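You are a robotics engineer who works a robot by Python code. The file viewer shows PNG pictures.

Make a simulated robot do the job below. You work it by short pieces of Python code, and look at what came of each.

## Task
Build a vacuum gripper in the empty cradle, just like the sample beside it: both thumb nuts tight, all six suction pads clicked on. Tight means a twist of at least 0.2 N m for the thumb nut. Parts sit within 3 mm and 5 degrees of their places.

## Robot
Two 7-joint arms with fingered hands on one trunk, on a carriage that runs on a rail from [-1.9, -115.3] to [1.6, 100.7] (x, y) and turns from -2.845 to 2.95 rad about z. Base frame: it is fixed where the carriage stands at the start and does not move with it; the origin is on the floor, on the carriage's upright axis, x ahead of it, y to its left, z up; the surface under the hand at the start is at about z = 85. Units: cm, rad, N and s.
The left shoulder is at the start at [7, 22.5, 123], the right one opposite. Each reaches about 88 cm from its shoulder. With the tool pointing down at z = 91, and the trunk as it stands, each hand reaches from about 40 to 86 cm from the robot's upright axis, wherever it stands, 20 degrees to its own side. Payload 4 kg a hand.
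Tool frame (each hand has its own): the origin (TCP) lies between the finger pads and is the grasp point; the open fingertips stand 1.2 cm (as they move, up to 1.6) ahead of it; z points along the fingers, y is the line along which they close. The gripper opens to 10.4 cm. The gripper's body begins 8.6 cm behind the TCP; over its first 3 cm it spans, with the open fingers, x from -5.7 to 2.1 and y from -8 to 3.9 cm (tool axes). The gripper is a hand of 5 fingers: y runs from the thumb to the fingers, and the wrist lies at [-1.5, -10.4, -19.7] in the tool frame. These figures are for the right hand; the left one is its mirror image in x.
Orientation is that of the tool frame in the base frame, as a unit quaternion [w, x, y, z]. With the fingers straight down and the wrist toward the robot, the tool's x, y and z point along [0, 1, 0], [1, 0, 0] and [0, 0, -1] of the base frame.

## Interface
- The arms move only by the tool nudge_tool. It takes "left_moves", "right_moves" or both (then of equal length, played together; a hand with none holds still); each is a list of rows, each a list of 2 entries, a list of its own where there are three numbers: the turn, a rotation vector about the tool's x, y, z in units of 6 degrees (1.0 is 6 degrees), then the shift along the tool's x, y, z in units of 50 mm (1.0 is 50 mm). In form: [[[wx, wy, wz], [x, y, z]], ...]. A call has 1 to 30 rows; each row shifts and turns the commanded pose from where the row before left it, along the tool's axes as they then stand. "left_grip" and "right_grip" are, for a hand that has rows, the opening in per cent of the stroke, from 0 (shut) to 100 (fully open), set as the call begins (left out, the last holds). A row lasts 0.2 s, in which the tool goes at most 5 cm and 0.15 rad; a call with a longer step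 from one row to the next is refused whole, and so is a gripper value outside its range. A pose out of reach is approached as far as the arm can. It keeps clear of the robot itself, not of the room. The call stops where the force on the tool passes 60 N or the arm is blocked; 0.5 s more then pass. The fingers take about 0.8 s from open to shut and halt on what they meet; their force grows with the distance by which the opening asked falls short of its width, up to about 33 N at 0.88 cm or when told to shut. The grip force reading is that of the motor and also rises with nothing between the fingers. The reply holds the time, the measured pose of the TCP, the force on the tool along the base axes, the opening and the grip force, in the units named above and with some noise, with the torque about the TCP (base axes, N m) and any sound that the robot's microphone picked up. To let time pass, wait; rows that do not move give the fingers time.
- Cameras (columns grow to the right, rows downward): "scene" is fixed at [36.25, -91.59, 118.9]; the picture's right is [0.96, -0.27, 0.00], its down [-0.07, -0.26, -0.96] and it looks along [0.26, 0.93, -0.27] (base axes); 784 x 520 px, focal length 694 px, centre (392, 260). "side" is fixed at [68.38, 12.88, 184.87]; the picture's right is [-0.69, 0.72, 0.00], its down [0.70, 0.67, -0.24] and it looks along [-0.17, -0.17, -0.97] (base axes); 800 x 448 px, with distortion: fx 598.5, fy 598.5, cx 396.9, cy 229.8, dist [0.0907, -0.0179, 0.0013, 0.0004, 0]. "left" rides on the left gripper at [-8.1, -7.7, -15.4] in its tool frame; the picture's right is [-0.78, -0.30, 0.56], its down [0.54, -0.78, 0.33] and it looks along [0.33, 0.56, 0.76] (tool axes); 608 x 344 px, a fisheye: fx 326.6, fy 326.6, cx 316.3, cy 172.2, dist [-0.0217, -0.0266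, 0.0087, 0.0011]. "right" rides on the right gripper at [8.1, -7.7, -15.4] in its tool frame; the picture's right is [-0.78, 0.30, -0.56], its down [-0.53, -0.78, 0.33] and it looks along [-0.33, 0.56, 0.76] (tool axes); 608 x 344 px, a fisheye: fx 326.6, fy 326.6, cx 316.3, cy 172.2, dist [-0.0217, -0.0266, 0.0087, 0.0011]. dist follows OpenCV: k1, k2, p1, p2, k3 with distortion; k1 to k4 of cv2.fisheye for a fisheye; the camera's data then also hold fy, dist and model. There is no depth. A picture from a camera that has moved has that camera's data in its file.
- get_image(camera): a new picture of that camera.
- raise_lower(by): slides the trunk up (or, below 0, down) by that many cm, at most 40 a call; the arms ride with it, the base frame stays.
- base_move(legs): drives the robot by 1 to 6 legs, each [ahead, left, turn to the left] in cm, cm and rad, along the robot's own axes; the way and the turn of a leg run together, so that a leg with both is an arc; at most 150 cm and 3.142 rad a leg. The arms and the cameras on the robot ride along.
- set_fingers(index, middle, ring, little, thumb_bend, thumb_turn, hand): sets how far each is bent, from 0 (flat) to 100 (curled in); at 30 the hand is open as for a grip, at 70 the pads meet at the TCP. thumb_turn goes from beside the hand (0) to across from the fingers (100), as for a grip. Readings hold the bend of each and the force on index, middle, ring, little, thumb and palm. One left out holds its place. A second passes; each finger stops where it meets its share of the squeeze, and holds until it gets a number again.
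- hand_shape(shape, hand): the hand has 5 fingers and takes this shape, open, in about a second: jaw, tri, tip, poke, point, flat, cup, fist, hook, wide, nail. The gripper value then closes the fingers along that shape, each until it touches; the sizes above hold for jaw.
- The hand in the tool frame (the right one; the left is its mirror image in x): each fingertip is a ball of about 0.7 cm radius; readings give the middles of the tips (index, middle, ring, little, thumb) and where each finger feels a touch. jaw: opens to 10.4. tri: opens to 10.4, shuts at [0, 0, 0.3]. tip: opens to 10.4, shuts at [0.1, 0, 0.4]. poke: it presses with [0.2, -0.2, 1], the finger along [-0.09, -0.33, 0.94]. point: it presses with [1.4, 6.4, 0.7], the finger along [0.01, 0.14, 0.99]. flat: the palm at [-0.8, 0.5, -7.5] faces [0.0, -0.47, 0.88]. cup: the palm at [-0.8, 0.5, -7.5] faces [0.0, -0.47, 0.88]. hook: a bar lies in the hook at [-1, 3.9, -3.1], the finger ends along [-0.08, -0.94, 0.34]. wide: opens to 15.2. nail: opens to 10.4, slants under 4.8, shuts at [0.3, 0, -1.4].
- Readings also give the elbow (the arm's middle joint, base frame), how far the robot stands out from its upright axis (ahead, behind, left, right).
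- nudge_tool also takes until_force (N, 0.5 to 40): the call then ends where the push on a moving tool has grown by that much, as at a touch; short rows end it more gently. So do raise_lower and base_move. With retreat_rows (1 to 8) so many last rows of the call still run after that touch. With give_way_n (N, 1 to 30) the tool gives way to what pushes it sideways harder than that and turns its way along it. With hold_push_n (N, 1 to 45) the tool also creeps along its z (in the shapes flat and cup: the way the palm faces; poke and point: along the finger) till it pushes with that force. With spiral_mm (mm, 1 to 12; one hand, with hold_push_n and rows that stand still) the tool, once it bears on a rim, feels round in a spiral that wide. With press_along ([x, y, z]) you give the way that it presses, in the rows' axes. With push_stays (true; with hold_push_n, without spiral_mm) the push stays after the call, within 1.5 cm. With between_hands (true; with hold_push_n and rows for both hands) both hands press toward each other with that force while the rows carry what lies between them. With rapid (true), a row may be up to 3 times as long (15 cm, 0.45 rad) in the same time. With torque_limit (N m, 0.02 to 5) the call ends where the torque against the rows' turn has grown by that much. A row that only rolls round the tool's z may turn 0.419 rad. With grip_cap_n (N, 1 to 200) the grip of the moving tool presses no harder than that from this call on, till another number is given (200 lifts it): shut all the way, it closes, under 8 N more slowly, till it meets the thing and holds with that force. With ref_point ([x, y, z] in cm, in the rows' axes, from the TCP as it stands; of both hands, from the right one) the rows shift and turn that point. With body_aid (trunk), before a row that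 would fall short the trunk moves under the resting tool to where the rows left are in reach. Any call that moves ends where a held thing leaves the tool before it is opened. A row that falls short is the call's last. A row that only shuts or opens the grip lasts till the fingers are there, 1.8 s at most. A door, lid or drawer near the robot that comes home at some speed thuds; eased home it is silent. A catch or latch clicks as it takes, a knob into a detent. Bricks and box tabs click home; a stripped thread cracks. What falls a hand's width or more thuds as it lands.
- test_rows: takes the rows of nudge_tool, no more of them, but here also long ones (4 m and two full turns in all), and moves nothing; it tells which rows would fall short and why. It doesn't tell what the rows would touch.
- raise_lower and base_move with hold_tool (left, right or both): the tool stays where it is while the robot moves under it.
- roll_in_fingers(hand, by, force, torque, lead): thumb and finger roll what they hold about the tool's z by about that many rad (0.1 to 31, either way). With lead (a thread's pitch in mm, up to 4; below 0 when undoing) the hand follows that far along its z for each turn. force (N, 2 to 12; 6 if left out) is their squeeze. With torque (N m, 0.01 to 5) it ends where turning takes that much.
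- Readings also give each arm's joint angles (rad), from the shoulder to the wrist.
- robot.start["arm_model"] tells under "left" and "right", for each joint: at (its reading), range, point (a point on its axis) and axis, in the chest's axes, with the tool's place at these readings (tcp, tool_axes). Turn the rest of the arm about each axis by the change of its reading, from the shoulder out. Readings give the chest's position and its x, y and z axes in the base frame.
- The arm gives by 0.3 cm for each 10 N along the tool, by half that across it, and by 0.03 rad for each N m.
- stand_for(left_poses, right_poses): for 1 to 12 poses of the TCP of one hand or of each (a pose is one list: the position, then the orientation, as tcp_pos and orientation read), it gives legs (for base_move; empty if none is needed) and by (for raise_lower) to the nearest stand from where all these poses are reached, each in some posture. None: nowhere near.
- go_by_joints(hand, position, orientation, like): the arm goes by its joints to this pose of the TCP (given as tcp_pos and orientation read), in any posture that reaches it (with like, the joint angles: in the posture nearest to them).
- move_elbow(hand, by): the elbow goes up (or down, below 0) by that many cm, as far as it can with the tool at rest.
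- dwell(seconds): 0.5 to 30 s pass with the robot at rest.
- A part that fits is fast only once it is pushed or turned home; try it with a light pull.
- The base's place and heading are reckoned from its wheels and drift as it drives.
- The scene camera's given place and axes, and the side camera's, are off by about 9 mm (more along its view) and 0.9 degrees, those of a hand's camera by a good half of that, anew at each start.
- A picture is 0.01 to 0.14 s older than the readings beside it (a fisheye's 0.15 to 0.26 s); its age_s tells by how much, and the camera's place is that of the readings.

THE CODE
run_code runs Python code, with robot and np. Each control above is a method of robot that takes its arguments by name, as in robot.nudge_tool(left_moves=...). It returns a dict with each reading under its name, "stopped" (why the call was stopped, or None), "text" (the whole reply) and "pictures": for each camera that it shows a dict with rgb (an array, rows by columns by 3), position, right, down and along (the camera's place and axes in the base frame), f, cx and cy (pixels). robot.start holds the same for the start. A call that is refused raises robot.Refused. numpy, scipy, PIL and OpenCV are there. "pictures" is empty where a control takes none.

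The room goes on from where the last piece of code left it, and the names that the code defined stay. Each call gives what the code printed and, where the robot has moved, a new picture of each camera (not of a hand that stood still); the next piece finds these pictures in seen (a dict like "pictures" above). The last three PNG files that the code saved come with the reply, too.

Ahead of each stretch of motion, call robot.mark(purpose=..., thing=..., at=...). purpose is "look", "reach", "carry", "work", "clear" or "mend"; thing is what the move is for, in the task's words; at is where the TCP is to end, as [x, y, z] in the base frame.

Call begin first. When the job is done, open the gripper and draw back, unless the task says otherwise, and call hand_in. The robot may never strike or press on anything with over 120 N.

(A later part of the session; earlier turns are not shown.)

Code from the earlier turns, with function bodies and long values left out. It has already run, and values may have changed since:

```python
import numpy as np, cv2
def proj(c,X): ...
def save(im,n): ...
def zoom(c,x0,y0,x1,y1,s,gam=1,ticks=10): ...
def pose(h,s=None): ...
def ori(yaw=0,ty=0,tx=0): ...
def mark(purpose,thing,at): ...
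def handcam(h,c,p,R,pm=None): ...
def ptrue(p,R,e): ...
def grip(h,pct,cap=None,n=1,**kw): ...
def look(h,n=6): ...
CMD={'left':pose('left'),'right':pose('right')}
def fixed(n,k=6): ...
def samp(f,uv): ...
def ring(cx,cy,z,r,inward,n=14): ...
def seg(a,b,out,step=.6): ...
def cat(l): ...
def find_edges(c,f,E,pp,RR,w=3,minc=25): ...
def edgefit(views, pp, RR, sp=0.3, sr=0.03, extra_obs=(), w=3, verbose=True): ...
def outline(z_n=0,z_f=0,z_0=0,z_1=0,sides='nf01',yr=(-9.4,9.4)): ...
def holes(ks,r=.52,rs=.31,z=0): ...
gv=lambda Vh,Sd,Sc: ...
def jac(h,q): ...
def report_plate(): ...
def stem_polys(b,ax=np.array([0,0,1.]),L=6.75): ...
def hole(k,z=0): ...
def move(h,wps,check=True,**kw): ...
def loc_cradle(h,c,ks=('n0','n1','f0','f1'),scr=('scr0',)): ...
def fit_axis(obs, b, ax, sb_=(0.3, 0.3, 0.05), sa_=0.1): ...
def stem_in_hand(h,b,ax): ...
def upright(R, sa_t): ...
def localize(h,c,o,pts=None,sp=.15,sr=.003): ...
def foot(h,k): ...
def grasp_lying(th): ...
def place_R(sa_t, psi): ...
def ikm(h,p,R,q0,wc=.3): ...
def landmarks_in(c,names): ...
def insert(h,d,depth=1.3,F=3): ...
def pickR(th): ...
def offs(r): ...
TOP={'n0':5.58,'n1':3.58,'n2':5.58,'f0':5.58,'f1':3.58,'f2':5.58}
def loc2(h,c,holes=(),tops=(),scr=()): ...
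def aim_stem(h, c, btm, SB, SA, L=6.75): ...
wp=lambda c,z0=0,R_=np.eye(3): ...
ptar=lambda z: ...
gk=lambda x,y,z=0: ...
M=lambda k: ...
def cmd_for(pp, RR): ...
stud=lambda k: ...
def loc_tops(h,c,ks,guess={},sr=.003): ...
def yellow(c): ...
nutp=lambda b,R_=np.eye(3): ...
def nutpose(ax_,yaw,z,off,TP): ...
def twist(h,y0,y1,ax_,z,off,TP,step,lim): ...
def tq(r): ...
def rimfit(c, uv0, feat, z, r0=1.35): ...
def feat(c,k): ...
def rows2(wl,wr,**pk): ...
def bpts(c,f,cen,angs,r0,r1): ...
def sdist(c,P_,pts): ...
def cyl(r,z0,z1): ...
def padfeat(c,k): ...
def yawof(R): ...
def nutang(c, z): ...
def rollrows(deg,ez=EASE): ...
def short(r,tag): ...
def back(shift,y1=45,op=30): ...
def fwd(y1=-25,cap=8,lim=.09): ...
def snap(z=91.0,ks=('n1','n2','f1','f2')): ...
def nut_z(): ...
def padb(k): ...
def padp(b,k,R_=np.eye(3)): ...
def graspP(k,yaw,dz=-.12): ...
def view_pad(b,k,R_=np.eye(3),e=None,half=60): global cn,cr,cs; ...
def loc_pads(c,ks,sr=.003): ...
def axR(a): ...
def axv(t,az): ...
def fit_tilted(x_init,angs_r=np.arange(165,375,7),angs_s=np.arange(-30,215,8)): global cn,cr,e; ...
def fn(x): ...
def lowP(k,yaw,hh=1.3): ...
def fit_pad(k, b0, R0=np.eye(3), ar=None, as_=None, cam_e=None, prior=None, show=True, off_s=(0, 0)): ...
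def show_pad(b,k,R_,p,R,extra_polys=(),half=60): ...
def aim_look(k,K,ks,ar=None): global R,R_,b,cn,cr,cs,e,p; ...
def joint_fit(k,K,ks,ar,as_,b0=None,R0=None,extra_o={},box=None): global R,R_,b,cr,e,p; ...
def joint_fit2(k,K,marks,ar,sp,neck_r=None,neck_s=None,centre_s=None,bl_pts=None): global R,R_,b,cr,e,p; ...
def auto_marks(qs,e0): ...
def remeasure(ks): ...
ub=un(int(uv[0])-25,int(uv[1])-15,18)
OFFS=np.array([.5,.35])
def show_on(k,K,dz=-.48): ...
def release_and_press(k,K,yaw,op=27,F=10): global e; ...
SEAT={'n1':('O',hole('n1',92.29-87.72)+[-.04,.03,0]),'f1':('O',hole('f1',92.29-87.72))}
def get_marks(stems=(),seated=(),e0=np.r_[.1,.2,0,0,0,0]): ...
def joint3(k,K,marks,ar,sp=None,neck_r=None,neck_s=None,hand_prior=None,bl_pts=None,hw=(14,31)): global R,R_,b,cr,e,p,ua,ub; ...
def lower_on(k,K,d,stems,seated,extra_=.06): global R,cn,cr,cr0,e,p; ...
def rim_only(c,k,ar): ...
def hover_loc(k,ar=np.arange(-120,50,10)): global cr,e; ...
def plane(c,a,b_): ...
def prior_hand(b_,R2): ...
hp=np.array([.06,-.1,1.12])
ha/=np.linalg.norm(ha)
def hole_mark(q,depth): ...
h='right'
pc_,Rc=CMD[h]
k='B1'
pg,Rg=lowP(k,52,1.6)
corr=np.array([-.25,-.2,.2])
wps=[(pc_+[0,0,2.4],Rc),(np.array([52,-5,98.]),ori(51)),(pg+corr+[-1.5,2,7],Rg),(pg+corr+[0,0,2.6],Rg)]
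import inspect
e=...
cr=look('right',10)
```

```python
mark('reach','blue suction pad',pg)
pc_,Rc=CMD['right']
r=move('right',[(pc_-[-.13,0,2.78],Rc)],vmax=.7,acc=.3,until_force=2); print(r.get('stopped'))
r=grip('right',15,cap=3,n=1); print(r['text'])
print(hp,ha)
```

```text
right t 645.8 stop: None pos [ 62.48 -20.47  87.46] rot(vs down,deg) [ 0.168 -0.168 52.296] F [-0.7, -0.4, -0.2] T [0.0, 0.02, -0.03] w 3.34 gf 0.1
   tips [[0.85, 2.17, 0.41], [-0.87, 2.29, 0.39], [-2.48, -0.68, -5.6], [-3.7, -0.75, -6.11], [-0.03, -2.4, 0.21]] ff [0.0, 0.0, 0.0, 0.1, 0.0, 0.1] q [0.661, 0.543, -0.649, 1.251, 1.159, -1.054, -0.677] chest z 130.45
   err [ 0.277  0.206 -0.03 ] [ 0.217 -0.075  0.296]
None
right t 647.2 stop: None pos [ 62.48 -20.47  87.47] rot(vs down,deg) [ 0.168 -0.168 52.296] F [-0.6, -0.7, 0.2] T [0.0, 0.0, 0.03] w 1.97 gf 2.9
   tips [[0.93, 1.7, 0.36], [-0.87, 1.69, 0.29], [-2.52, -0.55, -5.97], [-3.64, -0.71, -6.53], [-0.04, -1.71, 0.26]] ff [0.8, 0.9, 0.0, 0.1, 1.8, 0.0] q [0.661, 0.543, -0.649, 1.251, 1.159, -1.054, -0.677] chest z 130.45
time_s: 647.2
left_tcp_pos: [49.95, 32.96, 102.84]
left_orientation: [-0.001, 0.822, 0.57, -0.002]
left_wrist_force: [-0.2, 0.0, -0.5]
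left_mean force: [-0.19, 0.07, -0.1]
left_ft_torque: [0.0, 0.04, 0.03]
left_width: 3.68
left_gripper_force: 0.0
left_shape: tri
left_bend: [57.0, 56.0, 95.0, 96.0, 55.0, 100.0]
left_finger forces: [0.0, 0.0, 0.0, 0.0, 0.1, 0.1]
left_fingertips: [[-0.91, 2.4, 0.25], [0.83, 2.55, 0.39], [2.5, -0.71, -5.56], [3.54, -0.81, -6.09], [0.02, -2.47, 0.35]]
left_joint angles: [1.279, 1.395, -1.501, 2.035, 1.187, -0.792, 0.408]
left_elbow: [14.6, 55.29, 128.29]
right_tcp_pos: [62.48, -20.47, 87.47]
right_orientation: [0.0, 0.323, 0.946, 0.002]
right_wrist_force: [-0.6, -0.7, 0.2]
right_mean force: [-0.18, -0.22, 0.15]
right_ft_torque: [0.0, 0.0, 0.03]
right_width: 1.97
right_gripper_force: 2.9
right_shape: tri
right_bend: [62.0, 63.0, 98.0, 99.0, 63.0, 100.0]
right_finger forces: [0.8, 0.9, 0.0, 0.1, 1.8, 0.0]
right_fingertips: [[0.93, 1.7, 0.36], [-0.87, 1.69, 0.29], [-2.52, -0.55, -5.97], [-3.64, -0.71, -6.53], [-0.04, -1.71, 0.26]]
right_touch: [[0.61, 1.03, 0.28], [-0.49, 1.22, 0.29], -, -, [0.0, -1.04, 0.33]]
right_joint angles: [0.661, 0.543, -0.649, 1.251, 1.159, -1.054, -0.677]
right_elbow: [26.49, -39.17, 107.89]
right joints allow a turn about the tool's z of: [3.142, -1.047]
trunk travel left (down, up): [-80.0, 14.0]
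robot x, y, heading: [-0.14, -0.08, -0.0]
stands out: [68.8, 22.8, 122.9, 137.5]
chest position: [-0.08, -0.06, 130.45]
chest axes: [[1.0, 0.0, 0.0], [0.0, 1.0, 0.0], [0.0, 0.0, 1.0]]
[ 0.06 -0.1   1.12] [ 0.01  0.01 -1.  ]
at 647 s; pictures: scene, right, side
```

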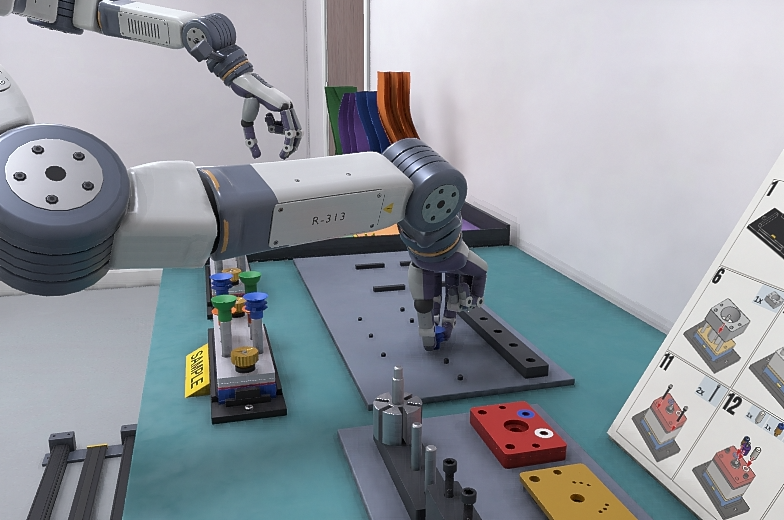

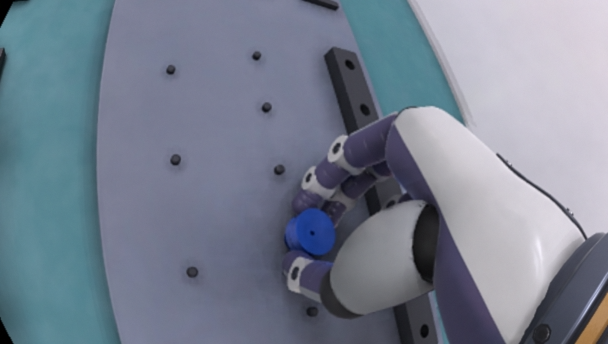

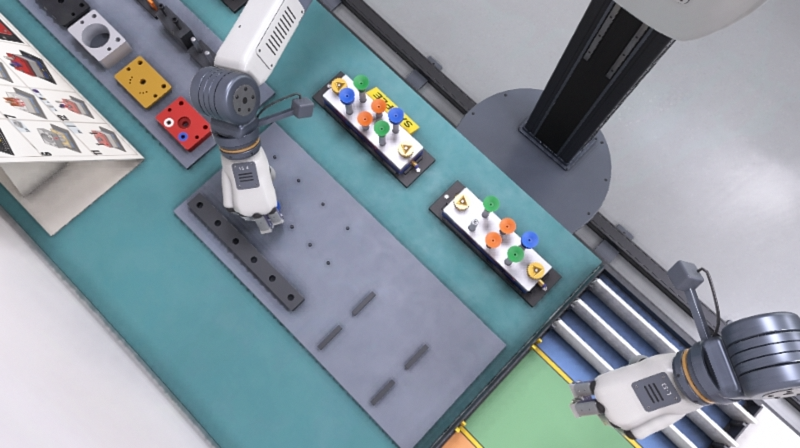

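```python
hp=np.array([.02,-.05,1.5]); ha=np.array([0,0,-1.])
pc_,Rc=CMD['right']
K='f0'; T_=hole(K,TOP[K]); Rp=ori(64); pp=T_+[0,0,.85]-Rp@hp+[-.17,-.27,.1]
print(T_,pp, hole('n0',TOP['n0']), hole('f1',TOP['f1']))
mark('carry','blue suction pad',pp)
r=move('right',[(pc_+[0,0,5.5],Rc),(np.array([52,-5,99.5]),ori(58)),(pp+[.2,0,4.4],Rp),(pp,Rp)],vmax=3.6,wmax=.12,acc=.7,rnd=1.8,hold=2)
print(r.get('right_touch'),r.get('stopped'))
cr0=look('right',10); cn=fixed('scene',12); marks=get_marks([],['n1']); d=joint3(k,K,marks,np.arange(-125,20,7),hand_prior=np.array([.08,.1,.2]))
```

```text
[42.159  6.097 93.3  ] [42.029  5.863 95.75 ] [38.96   6.165 93.3  ] [42.245 10.096 91.3  ]
right t 651.5 stop: None pos [42.09  5.91 95.74] rot(vs down,deg) [ 0.427 -0.085 63.985] F [0.0, -0.7, 1.2] T [-0.03, 0.02, -0.04] w 2.02 gf 2.9
   tips [[0.9, 1.71, 0.28], [-0.7, 1.6, 0.35], [-2.52, -0.55, -5.97], [-3.64, -0.71, -6.53], [0.06, -1.73, 0.27]] ff [1.2, 1.4, 0.0, 0.0, 2.8, 0.1] q [0.592, 0.311, -0.976, 1.976, 0.688, -1.337, 0.059] chest z 130.45
   err [ 0.061  0.047 -0.01 ] [ 0.387  0.146 -0.015]
   > left_mean force: [-0.15, -0.25, -0.09]
   > right_mean force: [-0.27, -0.03, -0.42]
[[0.71, 1.11, 0.38], [-0.49, 1.21, 0.37], None, None, [0.0, -1.15, 0.2]] None
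   rim n1 1.302 0.018
e [ 0.048  0.275 -0.003] [ 0.01   0.003 -0.004] bias 0.08
   res [-0.1  0.1 -0.2 -0.2  0.2  0.3 -0.4  0.5  0.1 -0.4 -0.   0.3  0.2  0.4 -0.1 -0.1 -0.2 -0.7 -0.  -0.2  0.2]
   res [-0.  -0.1]
   res [1.  0.3 1.1]
foot - nipple top [-0.123  0.131  0.719] lean [4.633 1.625] sd [0.148 0.093 0.206] [2.169 2.268] in hand [ 0.1   -0.015  1.719] [-0.055  0.066 -0.996]
at 651 s; pictures: scene, right, side, a.png, b.png
```

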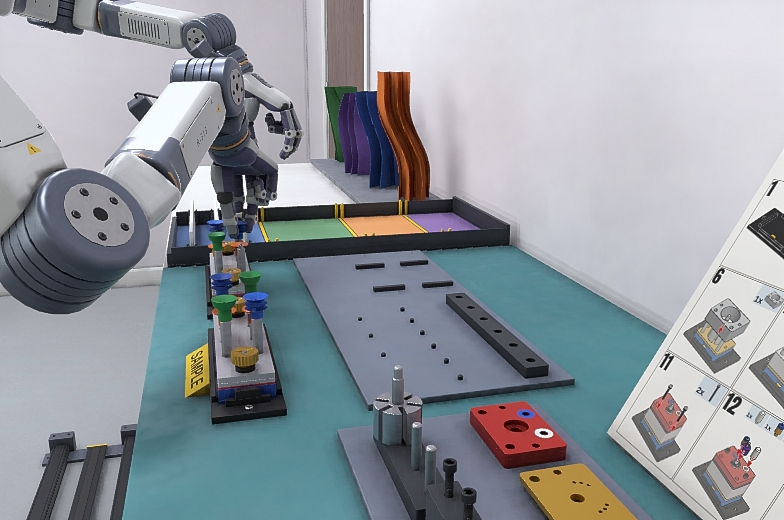

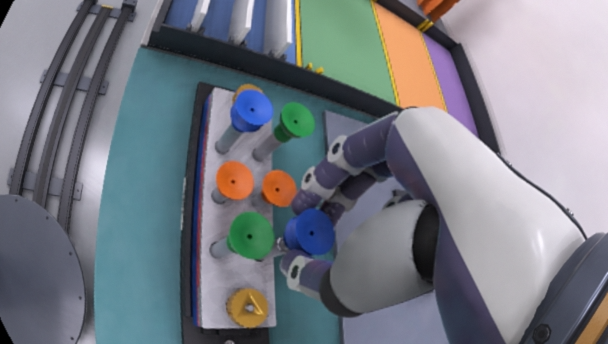

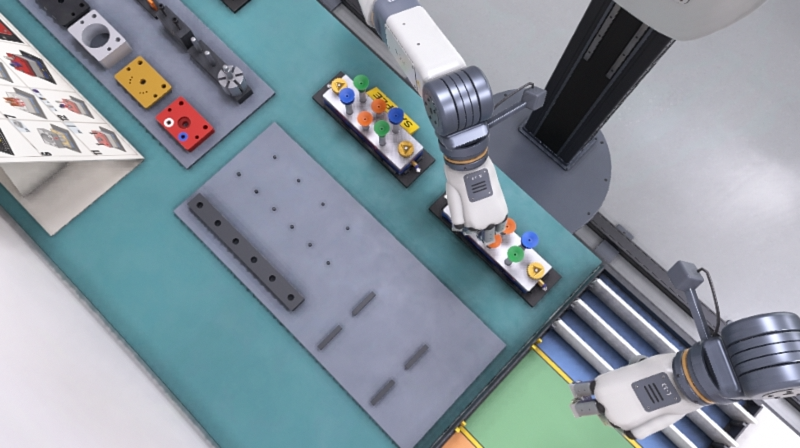

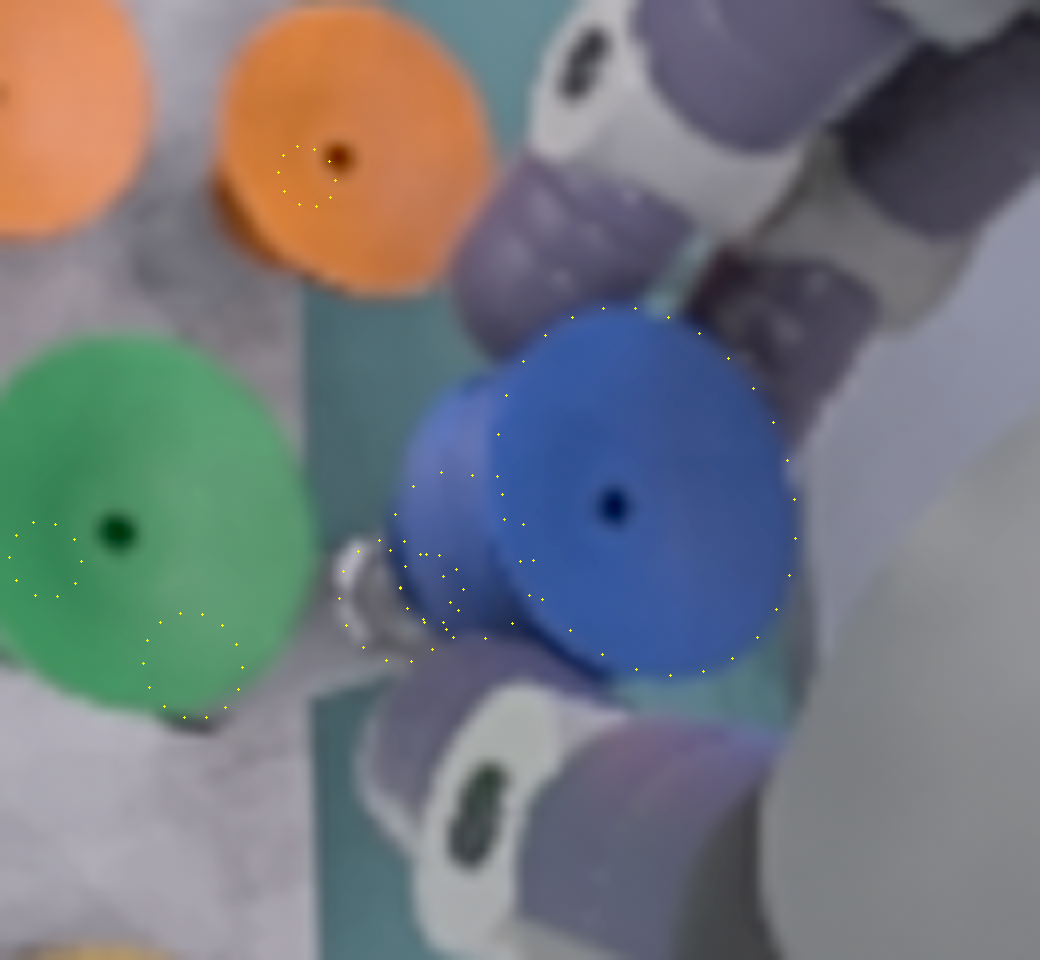

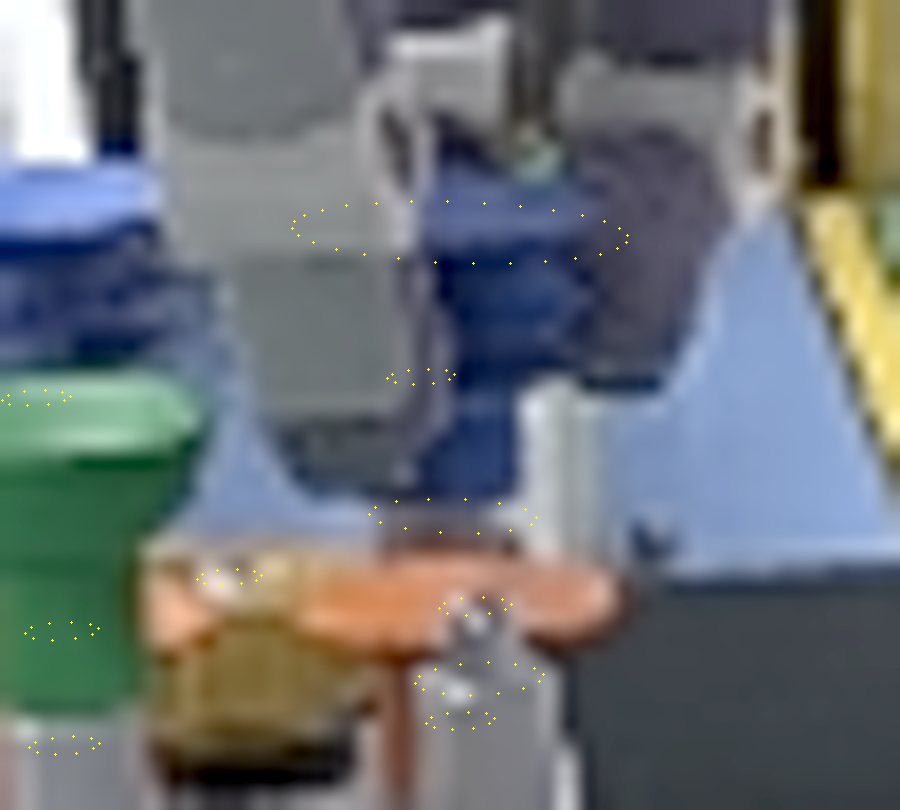

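```python
cn=fixed('scene',24)
uv=proj(cn,T_)[0]; x0,y0=int(uv[0])-25,int(uv[1])-32
save(zoom(cn,x0,y0,x0+50,y0+45,18,.6),'c.png')
print(x0,y0,OFFS)
print(ub([[520,440]]) )
```

```text
214 211 [0.5  0.35]
Traceback (most recent call last):
  File "code215", line 5, in <module>
    print(ub([[520,440]]) )
          ~~^^^^^^^^^^^^^
TypeError: un.<locals>.<lambda>() missing 1 required positional argument: 'Y'
at 651 s; pictures: c.png
```

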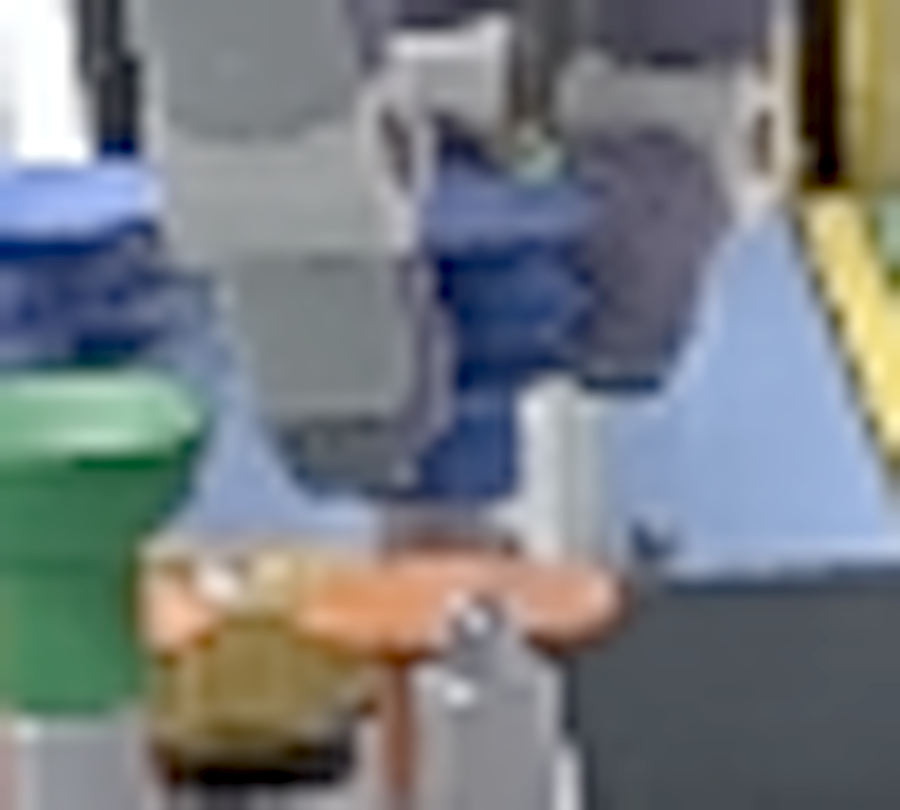

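```python
ns=np.array([ub(523,440),ub(523,465),ub(521,485),ub(440,503),ub(465,504),ub(490,502)])
d=joint3(k,K,marks,np.arange(-125,20,7),neck_s=ns,hand_prior=np.array([.1,.12,.2]))
```

```text
e [-0.007  0.212  0.176] [-0.005  0.008  0.017] bias 0.04
   res [-0.2 -0.1 -0.1 -0.   0.2  0.6 -0.5  0.6  0.1 -0.4 -0.1  0.1  0.   0.3 -0.1  0.  -0.1 -0.7 -0.1 -0.2  0.2]
   res [-0.3 -0. ]
   res [ 0.1  0.2 -0.1 -0.4 -0.1  0.1]
   res [ 1.5 -0.1  0.5]
foot - nipple top [-0.263  0.058  1.019] lean [4.275 0.737] sd [0.07  0.052 0.031] [1.956 2.058] in hand [ 0.173 -0.06   1.598] [-0.056  0.049 -0.997]
at 651 s; pictures: a.png, b.png
```

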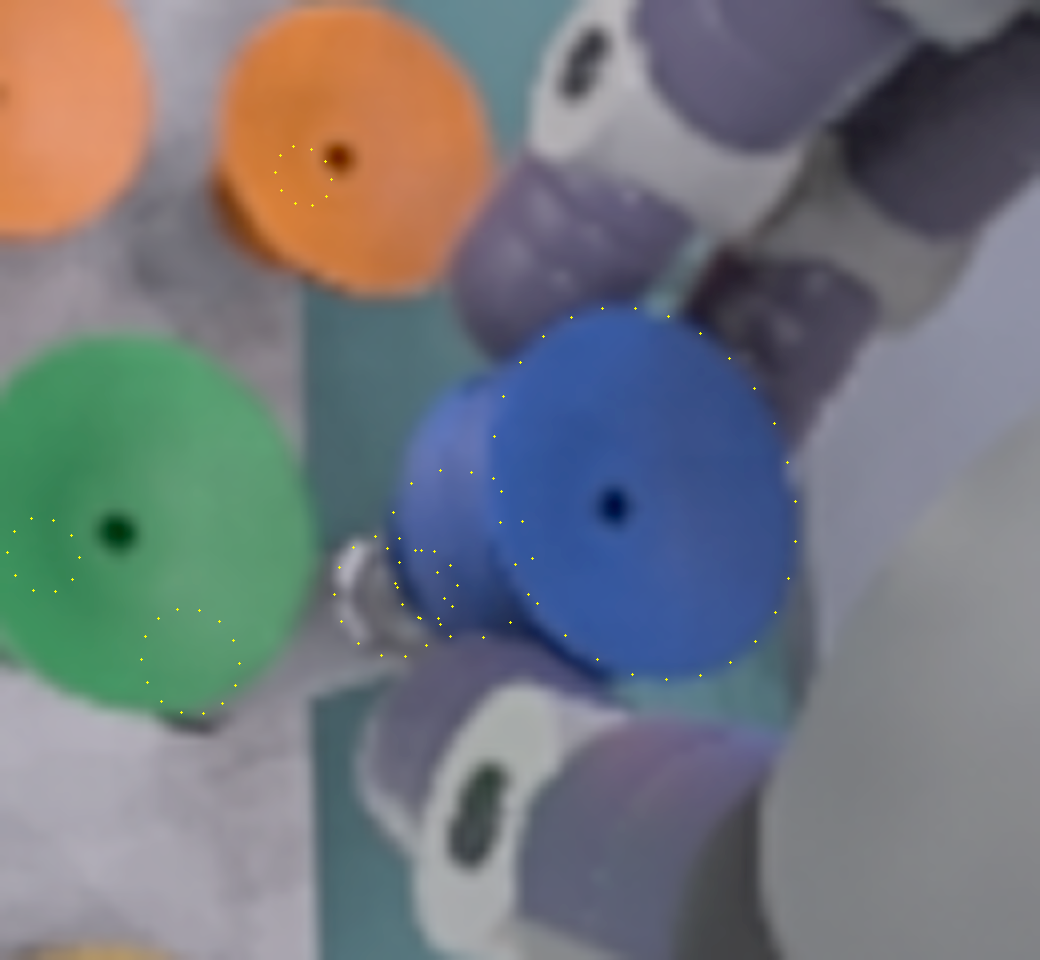

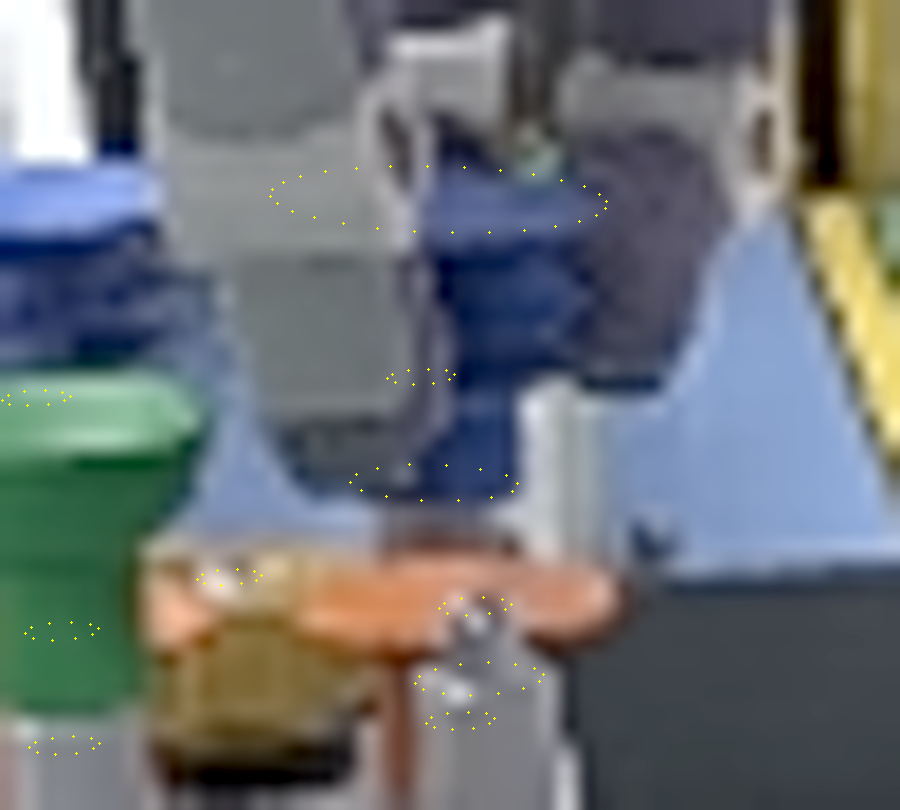

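```python
d=np.array([-.27,.06,1.02])
mark('carry','blue suction pad',CMD['right'][0]-d-[0,0,.5])
r=lower_on(k,K,d,[],['n1'],extra_=.03)
```

```text
right t 653.4 stop: None pos [42.22  5.83 94.18] rot(vs down,deg) [ 0.427 -0.085 63.985] F [-0.2, 0.0, 1.6] T [-0.01, -0.04, 0.02] w 2.03 gf 3.4
   tips [[0.83, 1.63, 0.3], [-0.7, 1.6, 0.35], [-2.52, -0.55, -5.97], [-3.64, -0.71, -6.53], [0.06, -1.73, 0.27]] ff [1.3, 1.7, 0.0, 0.0, 3.0, 0.1] q [0.574, 0.316, -0.984, 1.944, 0.677, -1.295, 0.037] chest z 130.45
   err [-0.079  0.027 -0.04 ] [ 0.387  0.146 -0.015]
   > heard: snap
[[0.75, 1.12, 0.3], [-0.52, 1.08, 0.27], None, None, [-0.03, -1.13, 0.19]] snap
   rim n1 1.305 0.023
loc e [0.172 0.286 0.136] [ 0.016  0.003 -0.021] res [0.]
hand moved [ 0.309 -0.006 -1.601]
at 653 s; pictures: scene, right, side, a.png, b.png
```

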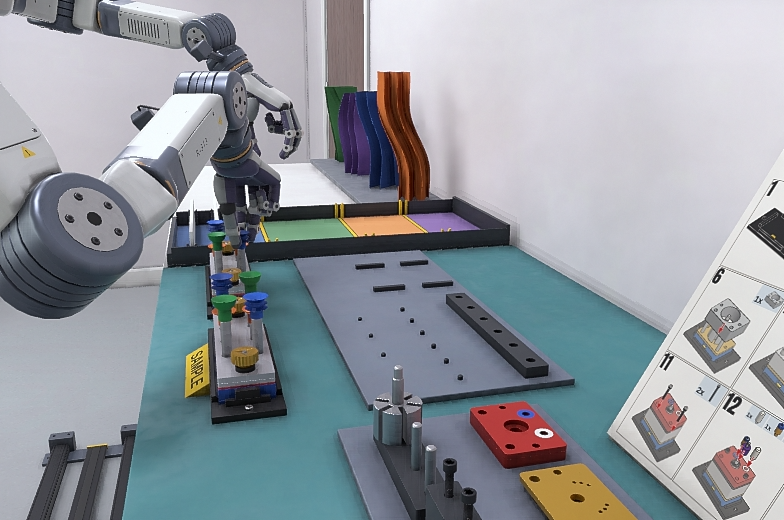

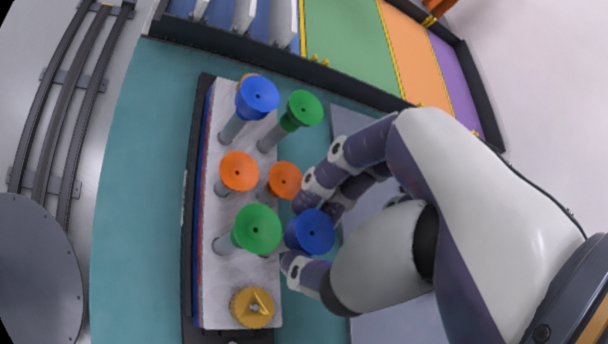

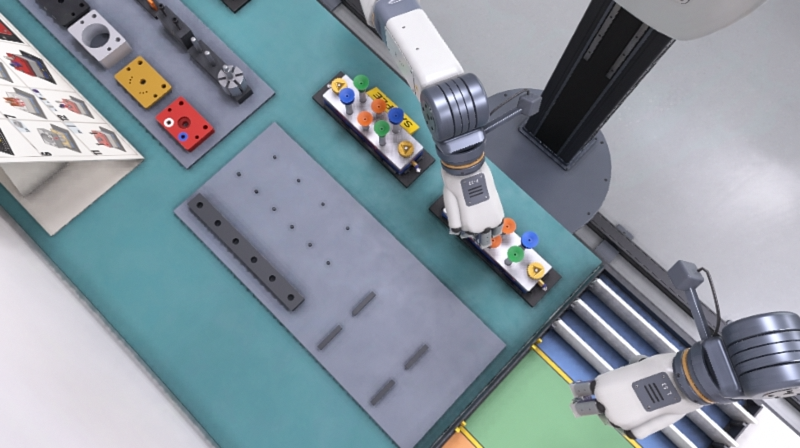

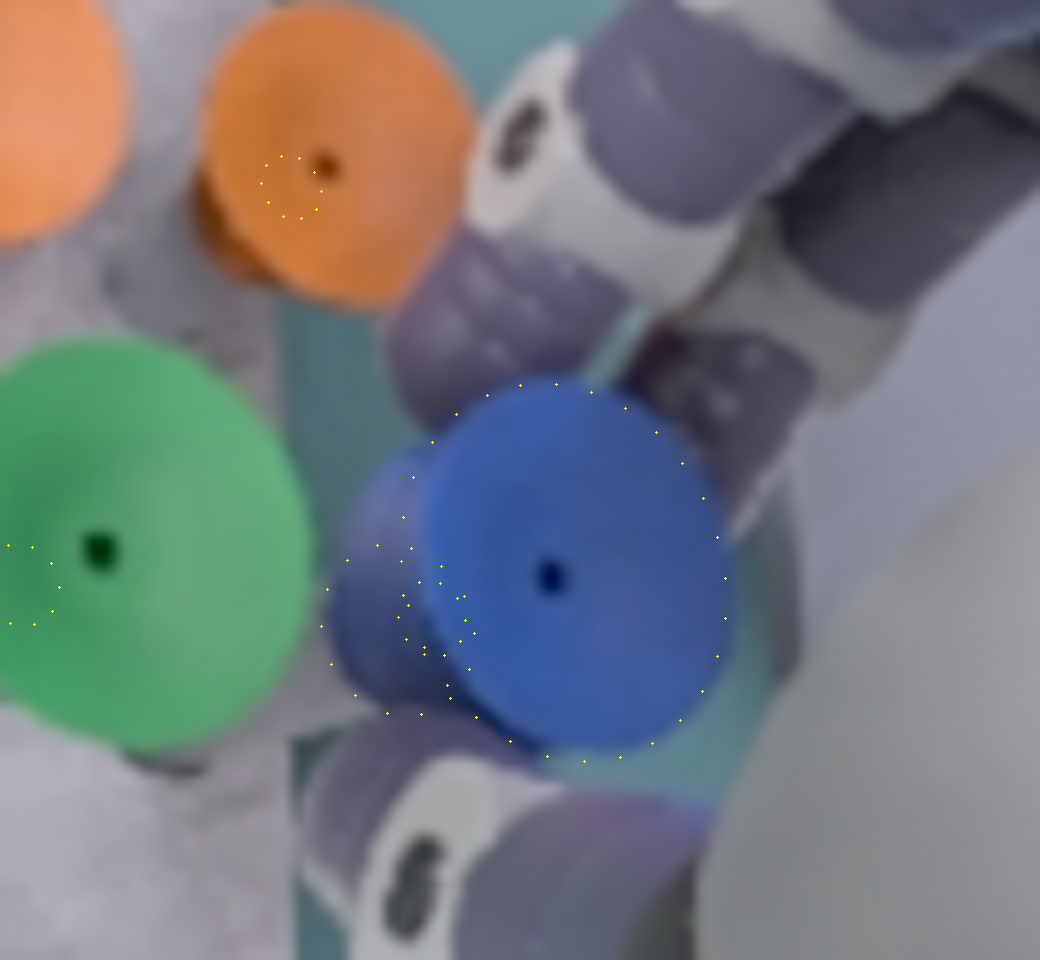

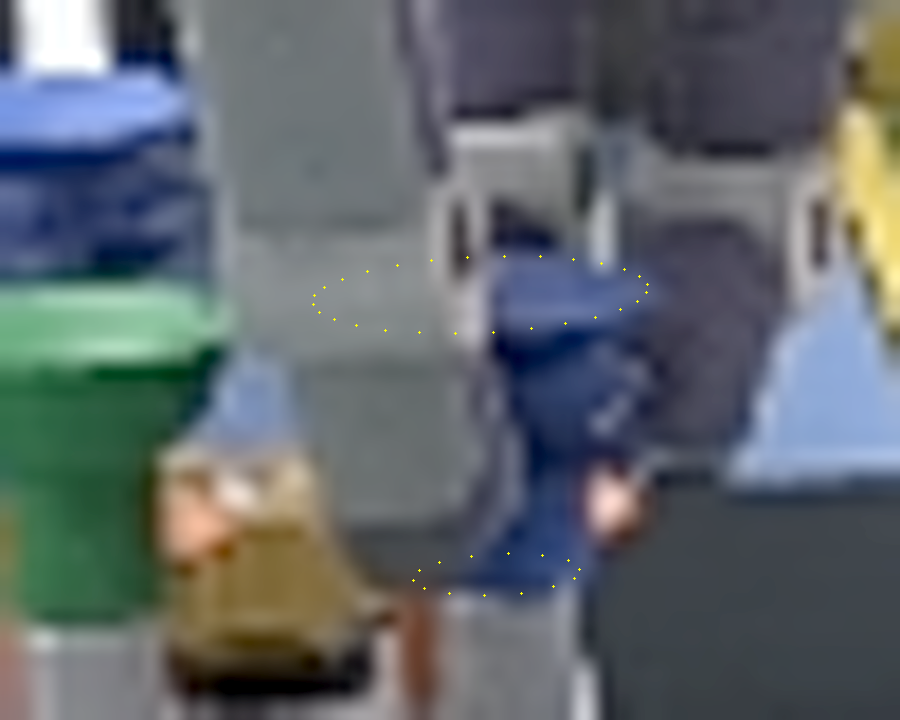

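```python
pc_,Rc=CMD['right']
mark('work','blue suction pad',pc_+[0,0,.13])
r=move('right',[(pc_+[0,0,.13],Rc)],vmax=.07,acc=.07,hold=4)
print(r.get('right_mean force'),r.get('right_touch'),r.get('heard'))
cn=fixed('scene',12); uv=proj(cn,T_)[0]; x0,y0=int(uv[0])-25,int(uv[1])-27
cr0=look('right',8); cr=handcam('right',cr0,*ptrue(*pose('right'),e)); show_on(k,K)
```

```text
right t 654.9 stop: None pos [42.25  5.8  94.23] rot(vs down,deg) [ 0.427 -0.085 63.985] F [0.0, -0.1, -1.7] T [-0.01, -0.02, 0.03] w 2.03 gf 3.4
   tips [[0.9, 1.81, 0.29], [-0.7, 1.6, 0.35], [-2.52, -0.55, -5.97], [-3.64, -0.71, -6.53], [0.06, -1.73, 0.27]] ff [1.3, 1.5, 0.0, 0.0, 2.6, 0.0] q [0.576, 0.318, -0.984, 1.946, 0.679, -1.299, 0.037] chest z 130.45
   err [-0.049 -0.003 -0.12 ] [ 0.387  0.146 -0.015]
   > left_mean force: [0.37, -0.11, 0.22]
   > right_mean force: [-0.29, 0.25, -1.79]
[-0.29, 0.25, -1.79] [[0.67, 1.15, 0.31], [-0.53, 1.08, 0.37], None, None, [-0.01, -1.13, 0.22]] None
at 655 s; pictures: scene, side, a.png, b.png
```

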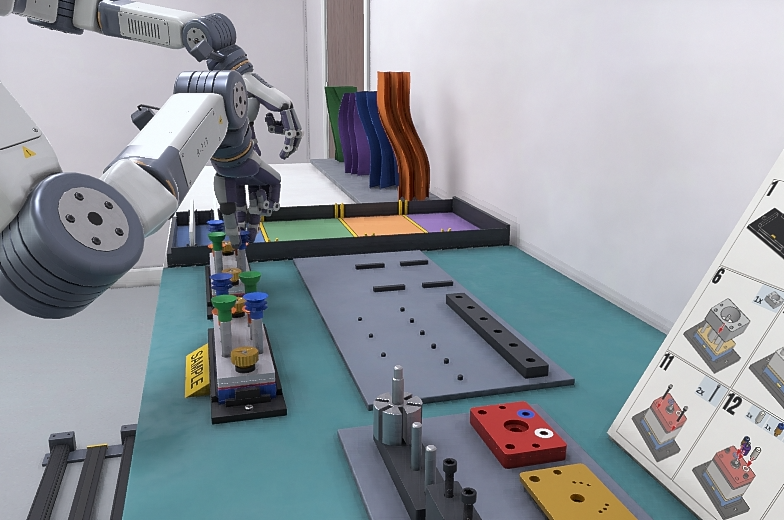

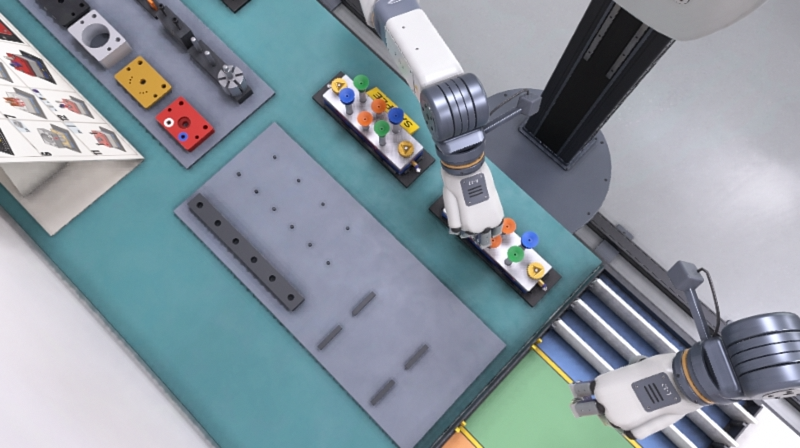

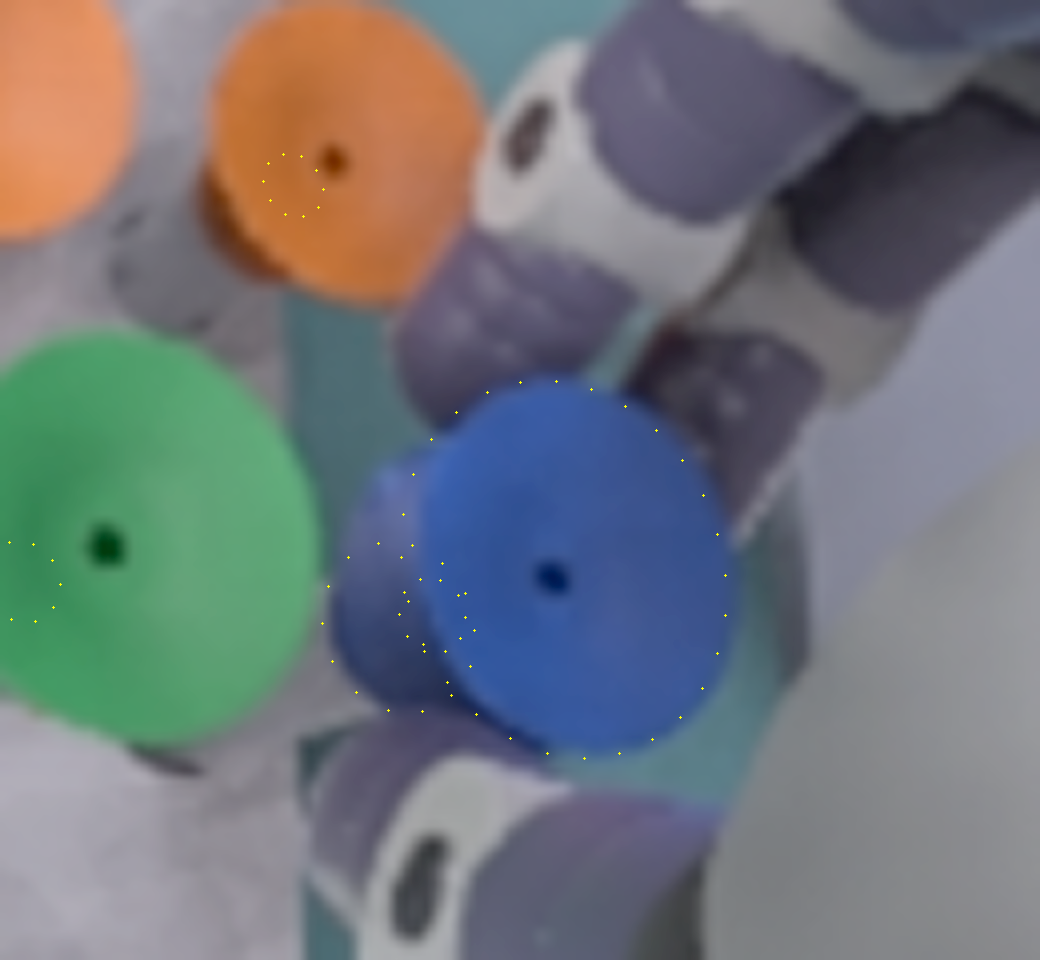

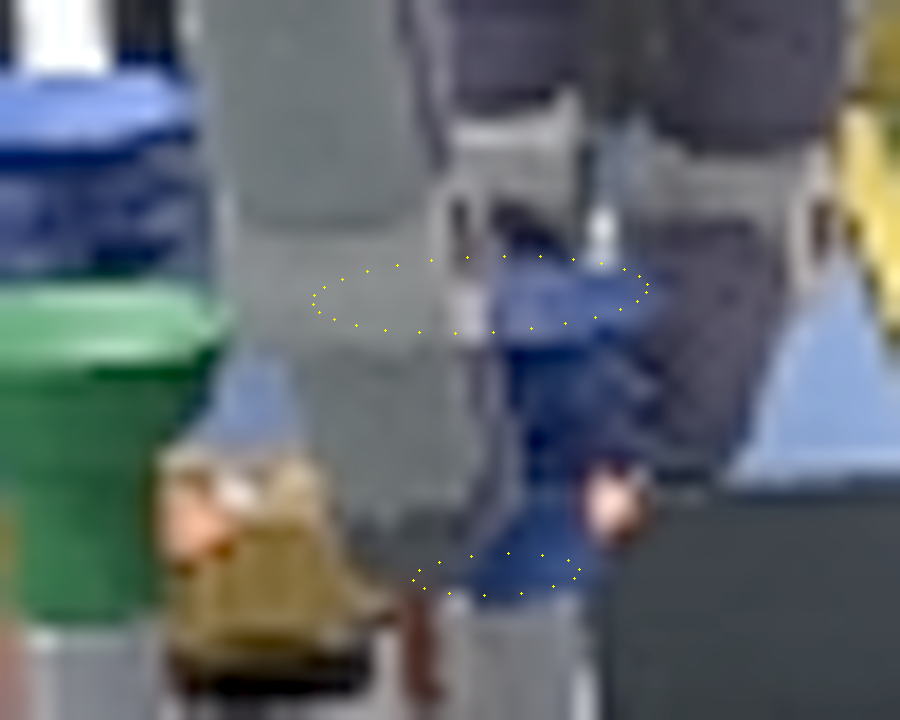

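```python
pc_,Rc=CMD['right']
end=np.array([55,-22,106.])
mark('clear','blue suction pad',end)
r=grip('right',31,cap=10,n=3); print(r.get('right_touch'))
r=move('right',[(pc_+[0,0,4.5],Rc)],vmax=1.5,acc=.4,until_force=3); print(r.get('stopped'),r.get('heard'))
```

```text
right t 656.5 stop: None pos [42.38  5.97 94.45] rot(vs down,deg) [ 0.427 -0.085 63.985] F [0.8, -0.8, -1.2] T [0.01, 0.02, -0.05] w 3.29 gf 0.0
   tips [[0.86, 2.33, 0.39], [-0.77, 2.32, 0.43], [-2.56, -0.76, -5.55], [-3.62, -0.73, -6.13], [0.02, -2.4, 0.33]] ff [0.1, 0.0, 0.1, 0.0, 0.1, 0.0] q [0.576, 0.318, -0.983, 1.948, 0.679, -1.299, 0.038] chest z 130.45
None
right t 658.9 stop: None pos [42.51  5.91 98.81] rot(vs down,deg) [ 0.427 -0.085 63.985] F [-0.5, 0.7, 0.5] T [-0.01, -0.02, 0.0] w 3.29 gf 0.1
   tips [[0.86, 2.33, 0.39], [-0.77, 2.32, 0.43], [-2.56, -0.76, -5.55], [-3.62, -0.73, -6.13], [0.02, -2.4, 0.33]] ff [0.0, 0.0, 0.1, 0.0, 0.0, 0.1] q [0.644, 0.298, -0.948, 2.007, 0.731, -1.408, 0.086] chest z 130.45
   err [ 0.211  0.107 -0.04 ] [ 0.387  0.146 -0.015]
None None
at 659 s; pictures: scene, right, side
```

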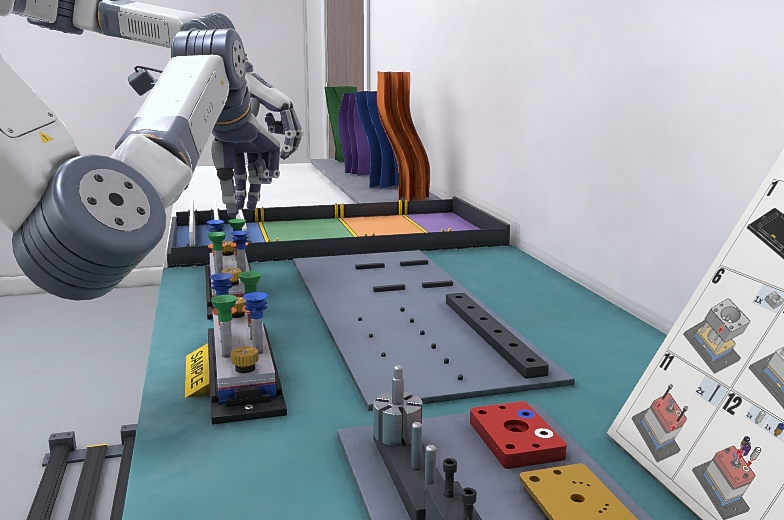

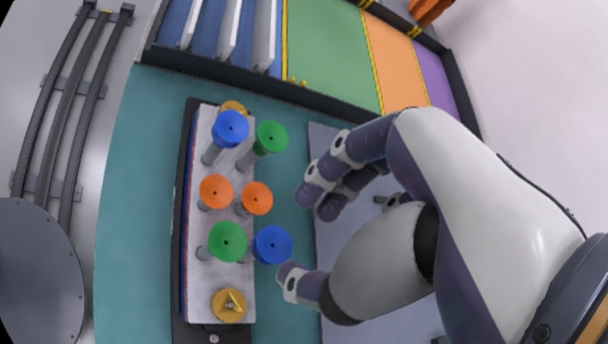

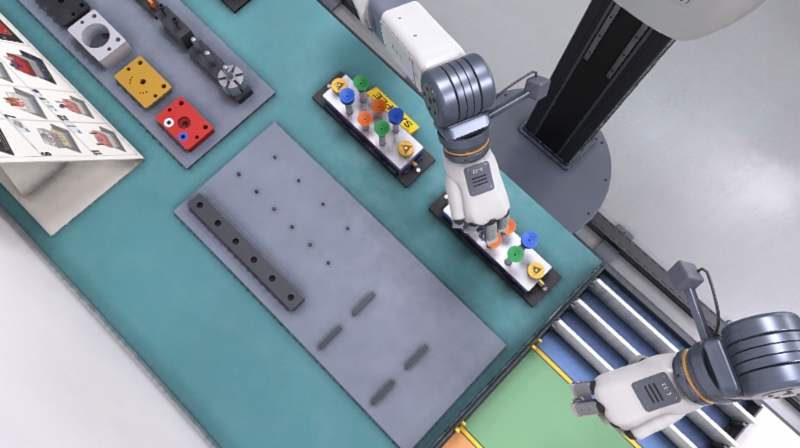

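```python
cr0=look('right',12); cn=fixed('scene',20)
print(SEAT)
cols={'n0':'G','n1':'O','n2':'B','f0':'B','f1':'O','f2':'G'}
marks=get_marks([],['n1'],e)
e=localize('right',cr0,{q:v[1] for q,v in marks.items()},{q:v[0] for q,v in marks.items()}); cr=handcam('right',cr0,*ptrue(*pose('right'),e))
for q,c_ in cols.items():
    z=92.29 if c_=='O' else 94.97
    X=hole(q,TOP[q]).copy(); X[2]=z
    try:
        X2,r_,sd=rimfit(cr,proj(cr,X)[0],padfeat(cr,c_),z); print(q,c_,'off',np.round(X2-X,2),'r',round(r_,3),round(sd,3))
    except Exception as ex_: print(q,ex_)
save(zoom(cr,160,85,320,344,4,.6),'a.png')
save(zoom(cn,190,205,290,430,5,.6),'b.png')
```

```text
{'n1': ('O', array([39.005, 10.194, 92.29 ])), 'f1': ('O', array([42.245, 10.096, 92.29 ])), 'f2': ('G', array([42.33 , 14.095, 94.97 ])), 'n2': ('B', array([39.131, 14.163, 94.97 ])), 'n0': ('G', array([38.96 ,  6.165, 94.97 ]))}
   rim n1 1.311 0.008
loc e [-0.056  0.131  0.018] [ 0.017  0.009 -0.003] res [0.]
n0 G off [ 0.04 -0.04  0.  ] r 1.309 0.025
n1 O off [-0.04  0.03  0.  ] r 1.303 0.008
n2 B off [0.01 0.01 0.  ] r 1.301 0.082
f0 B off [0.01 0.   0.  ] r 1.361 0.041
f1 O off [ 0.02 -0.02  0.  ] r 1.315 0.017
f2 G off [0.04 0.01 0.  ] r 1.308 0.019
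at 659 s; pictures: a.png, b.png
```

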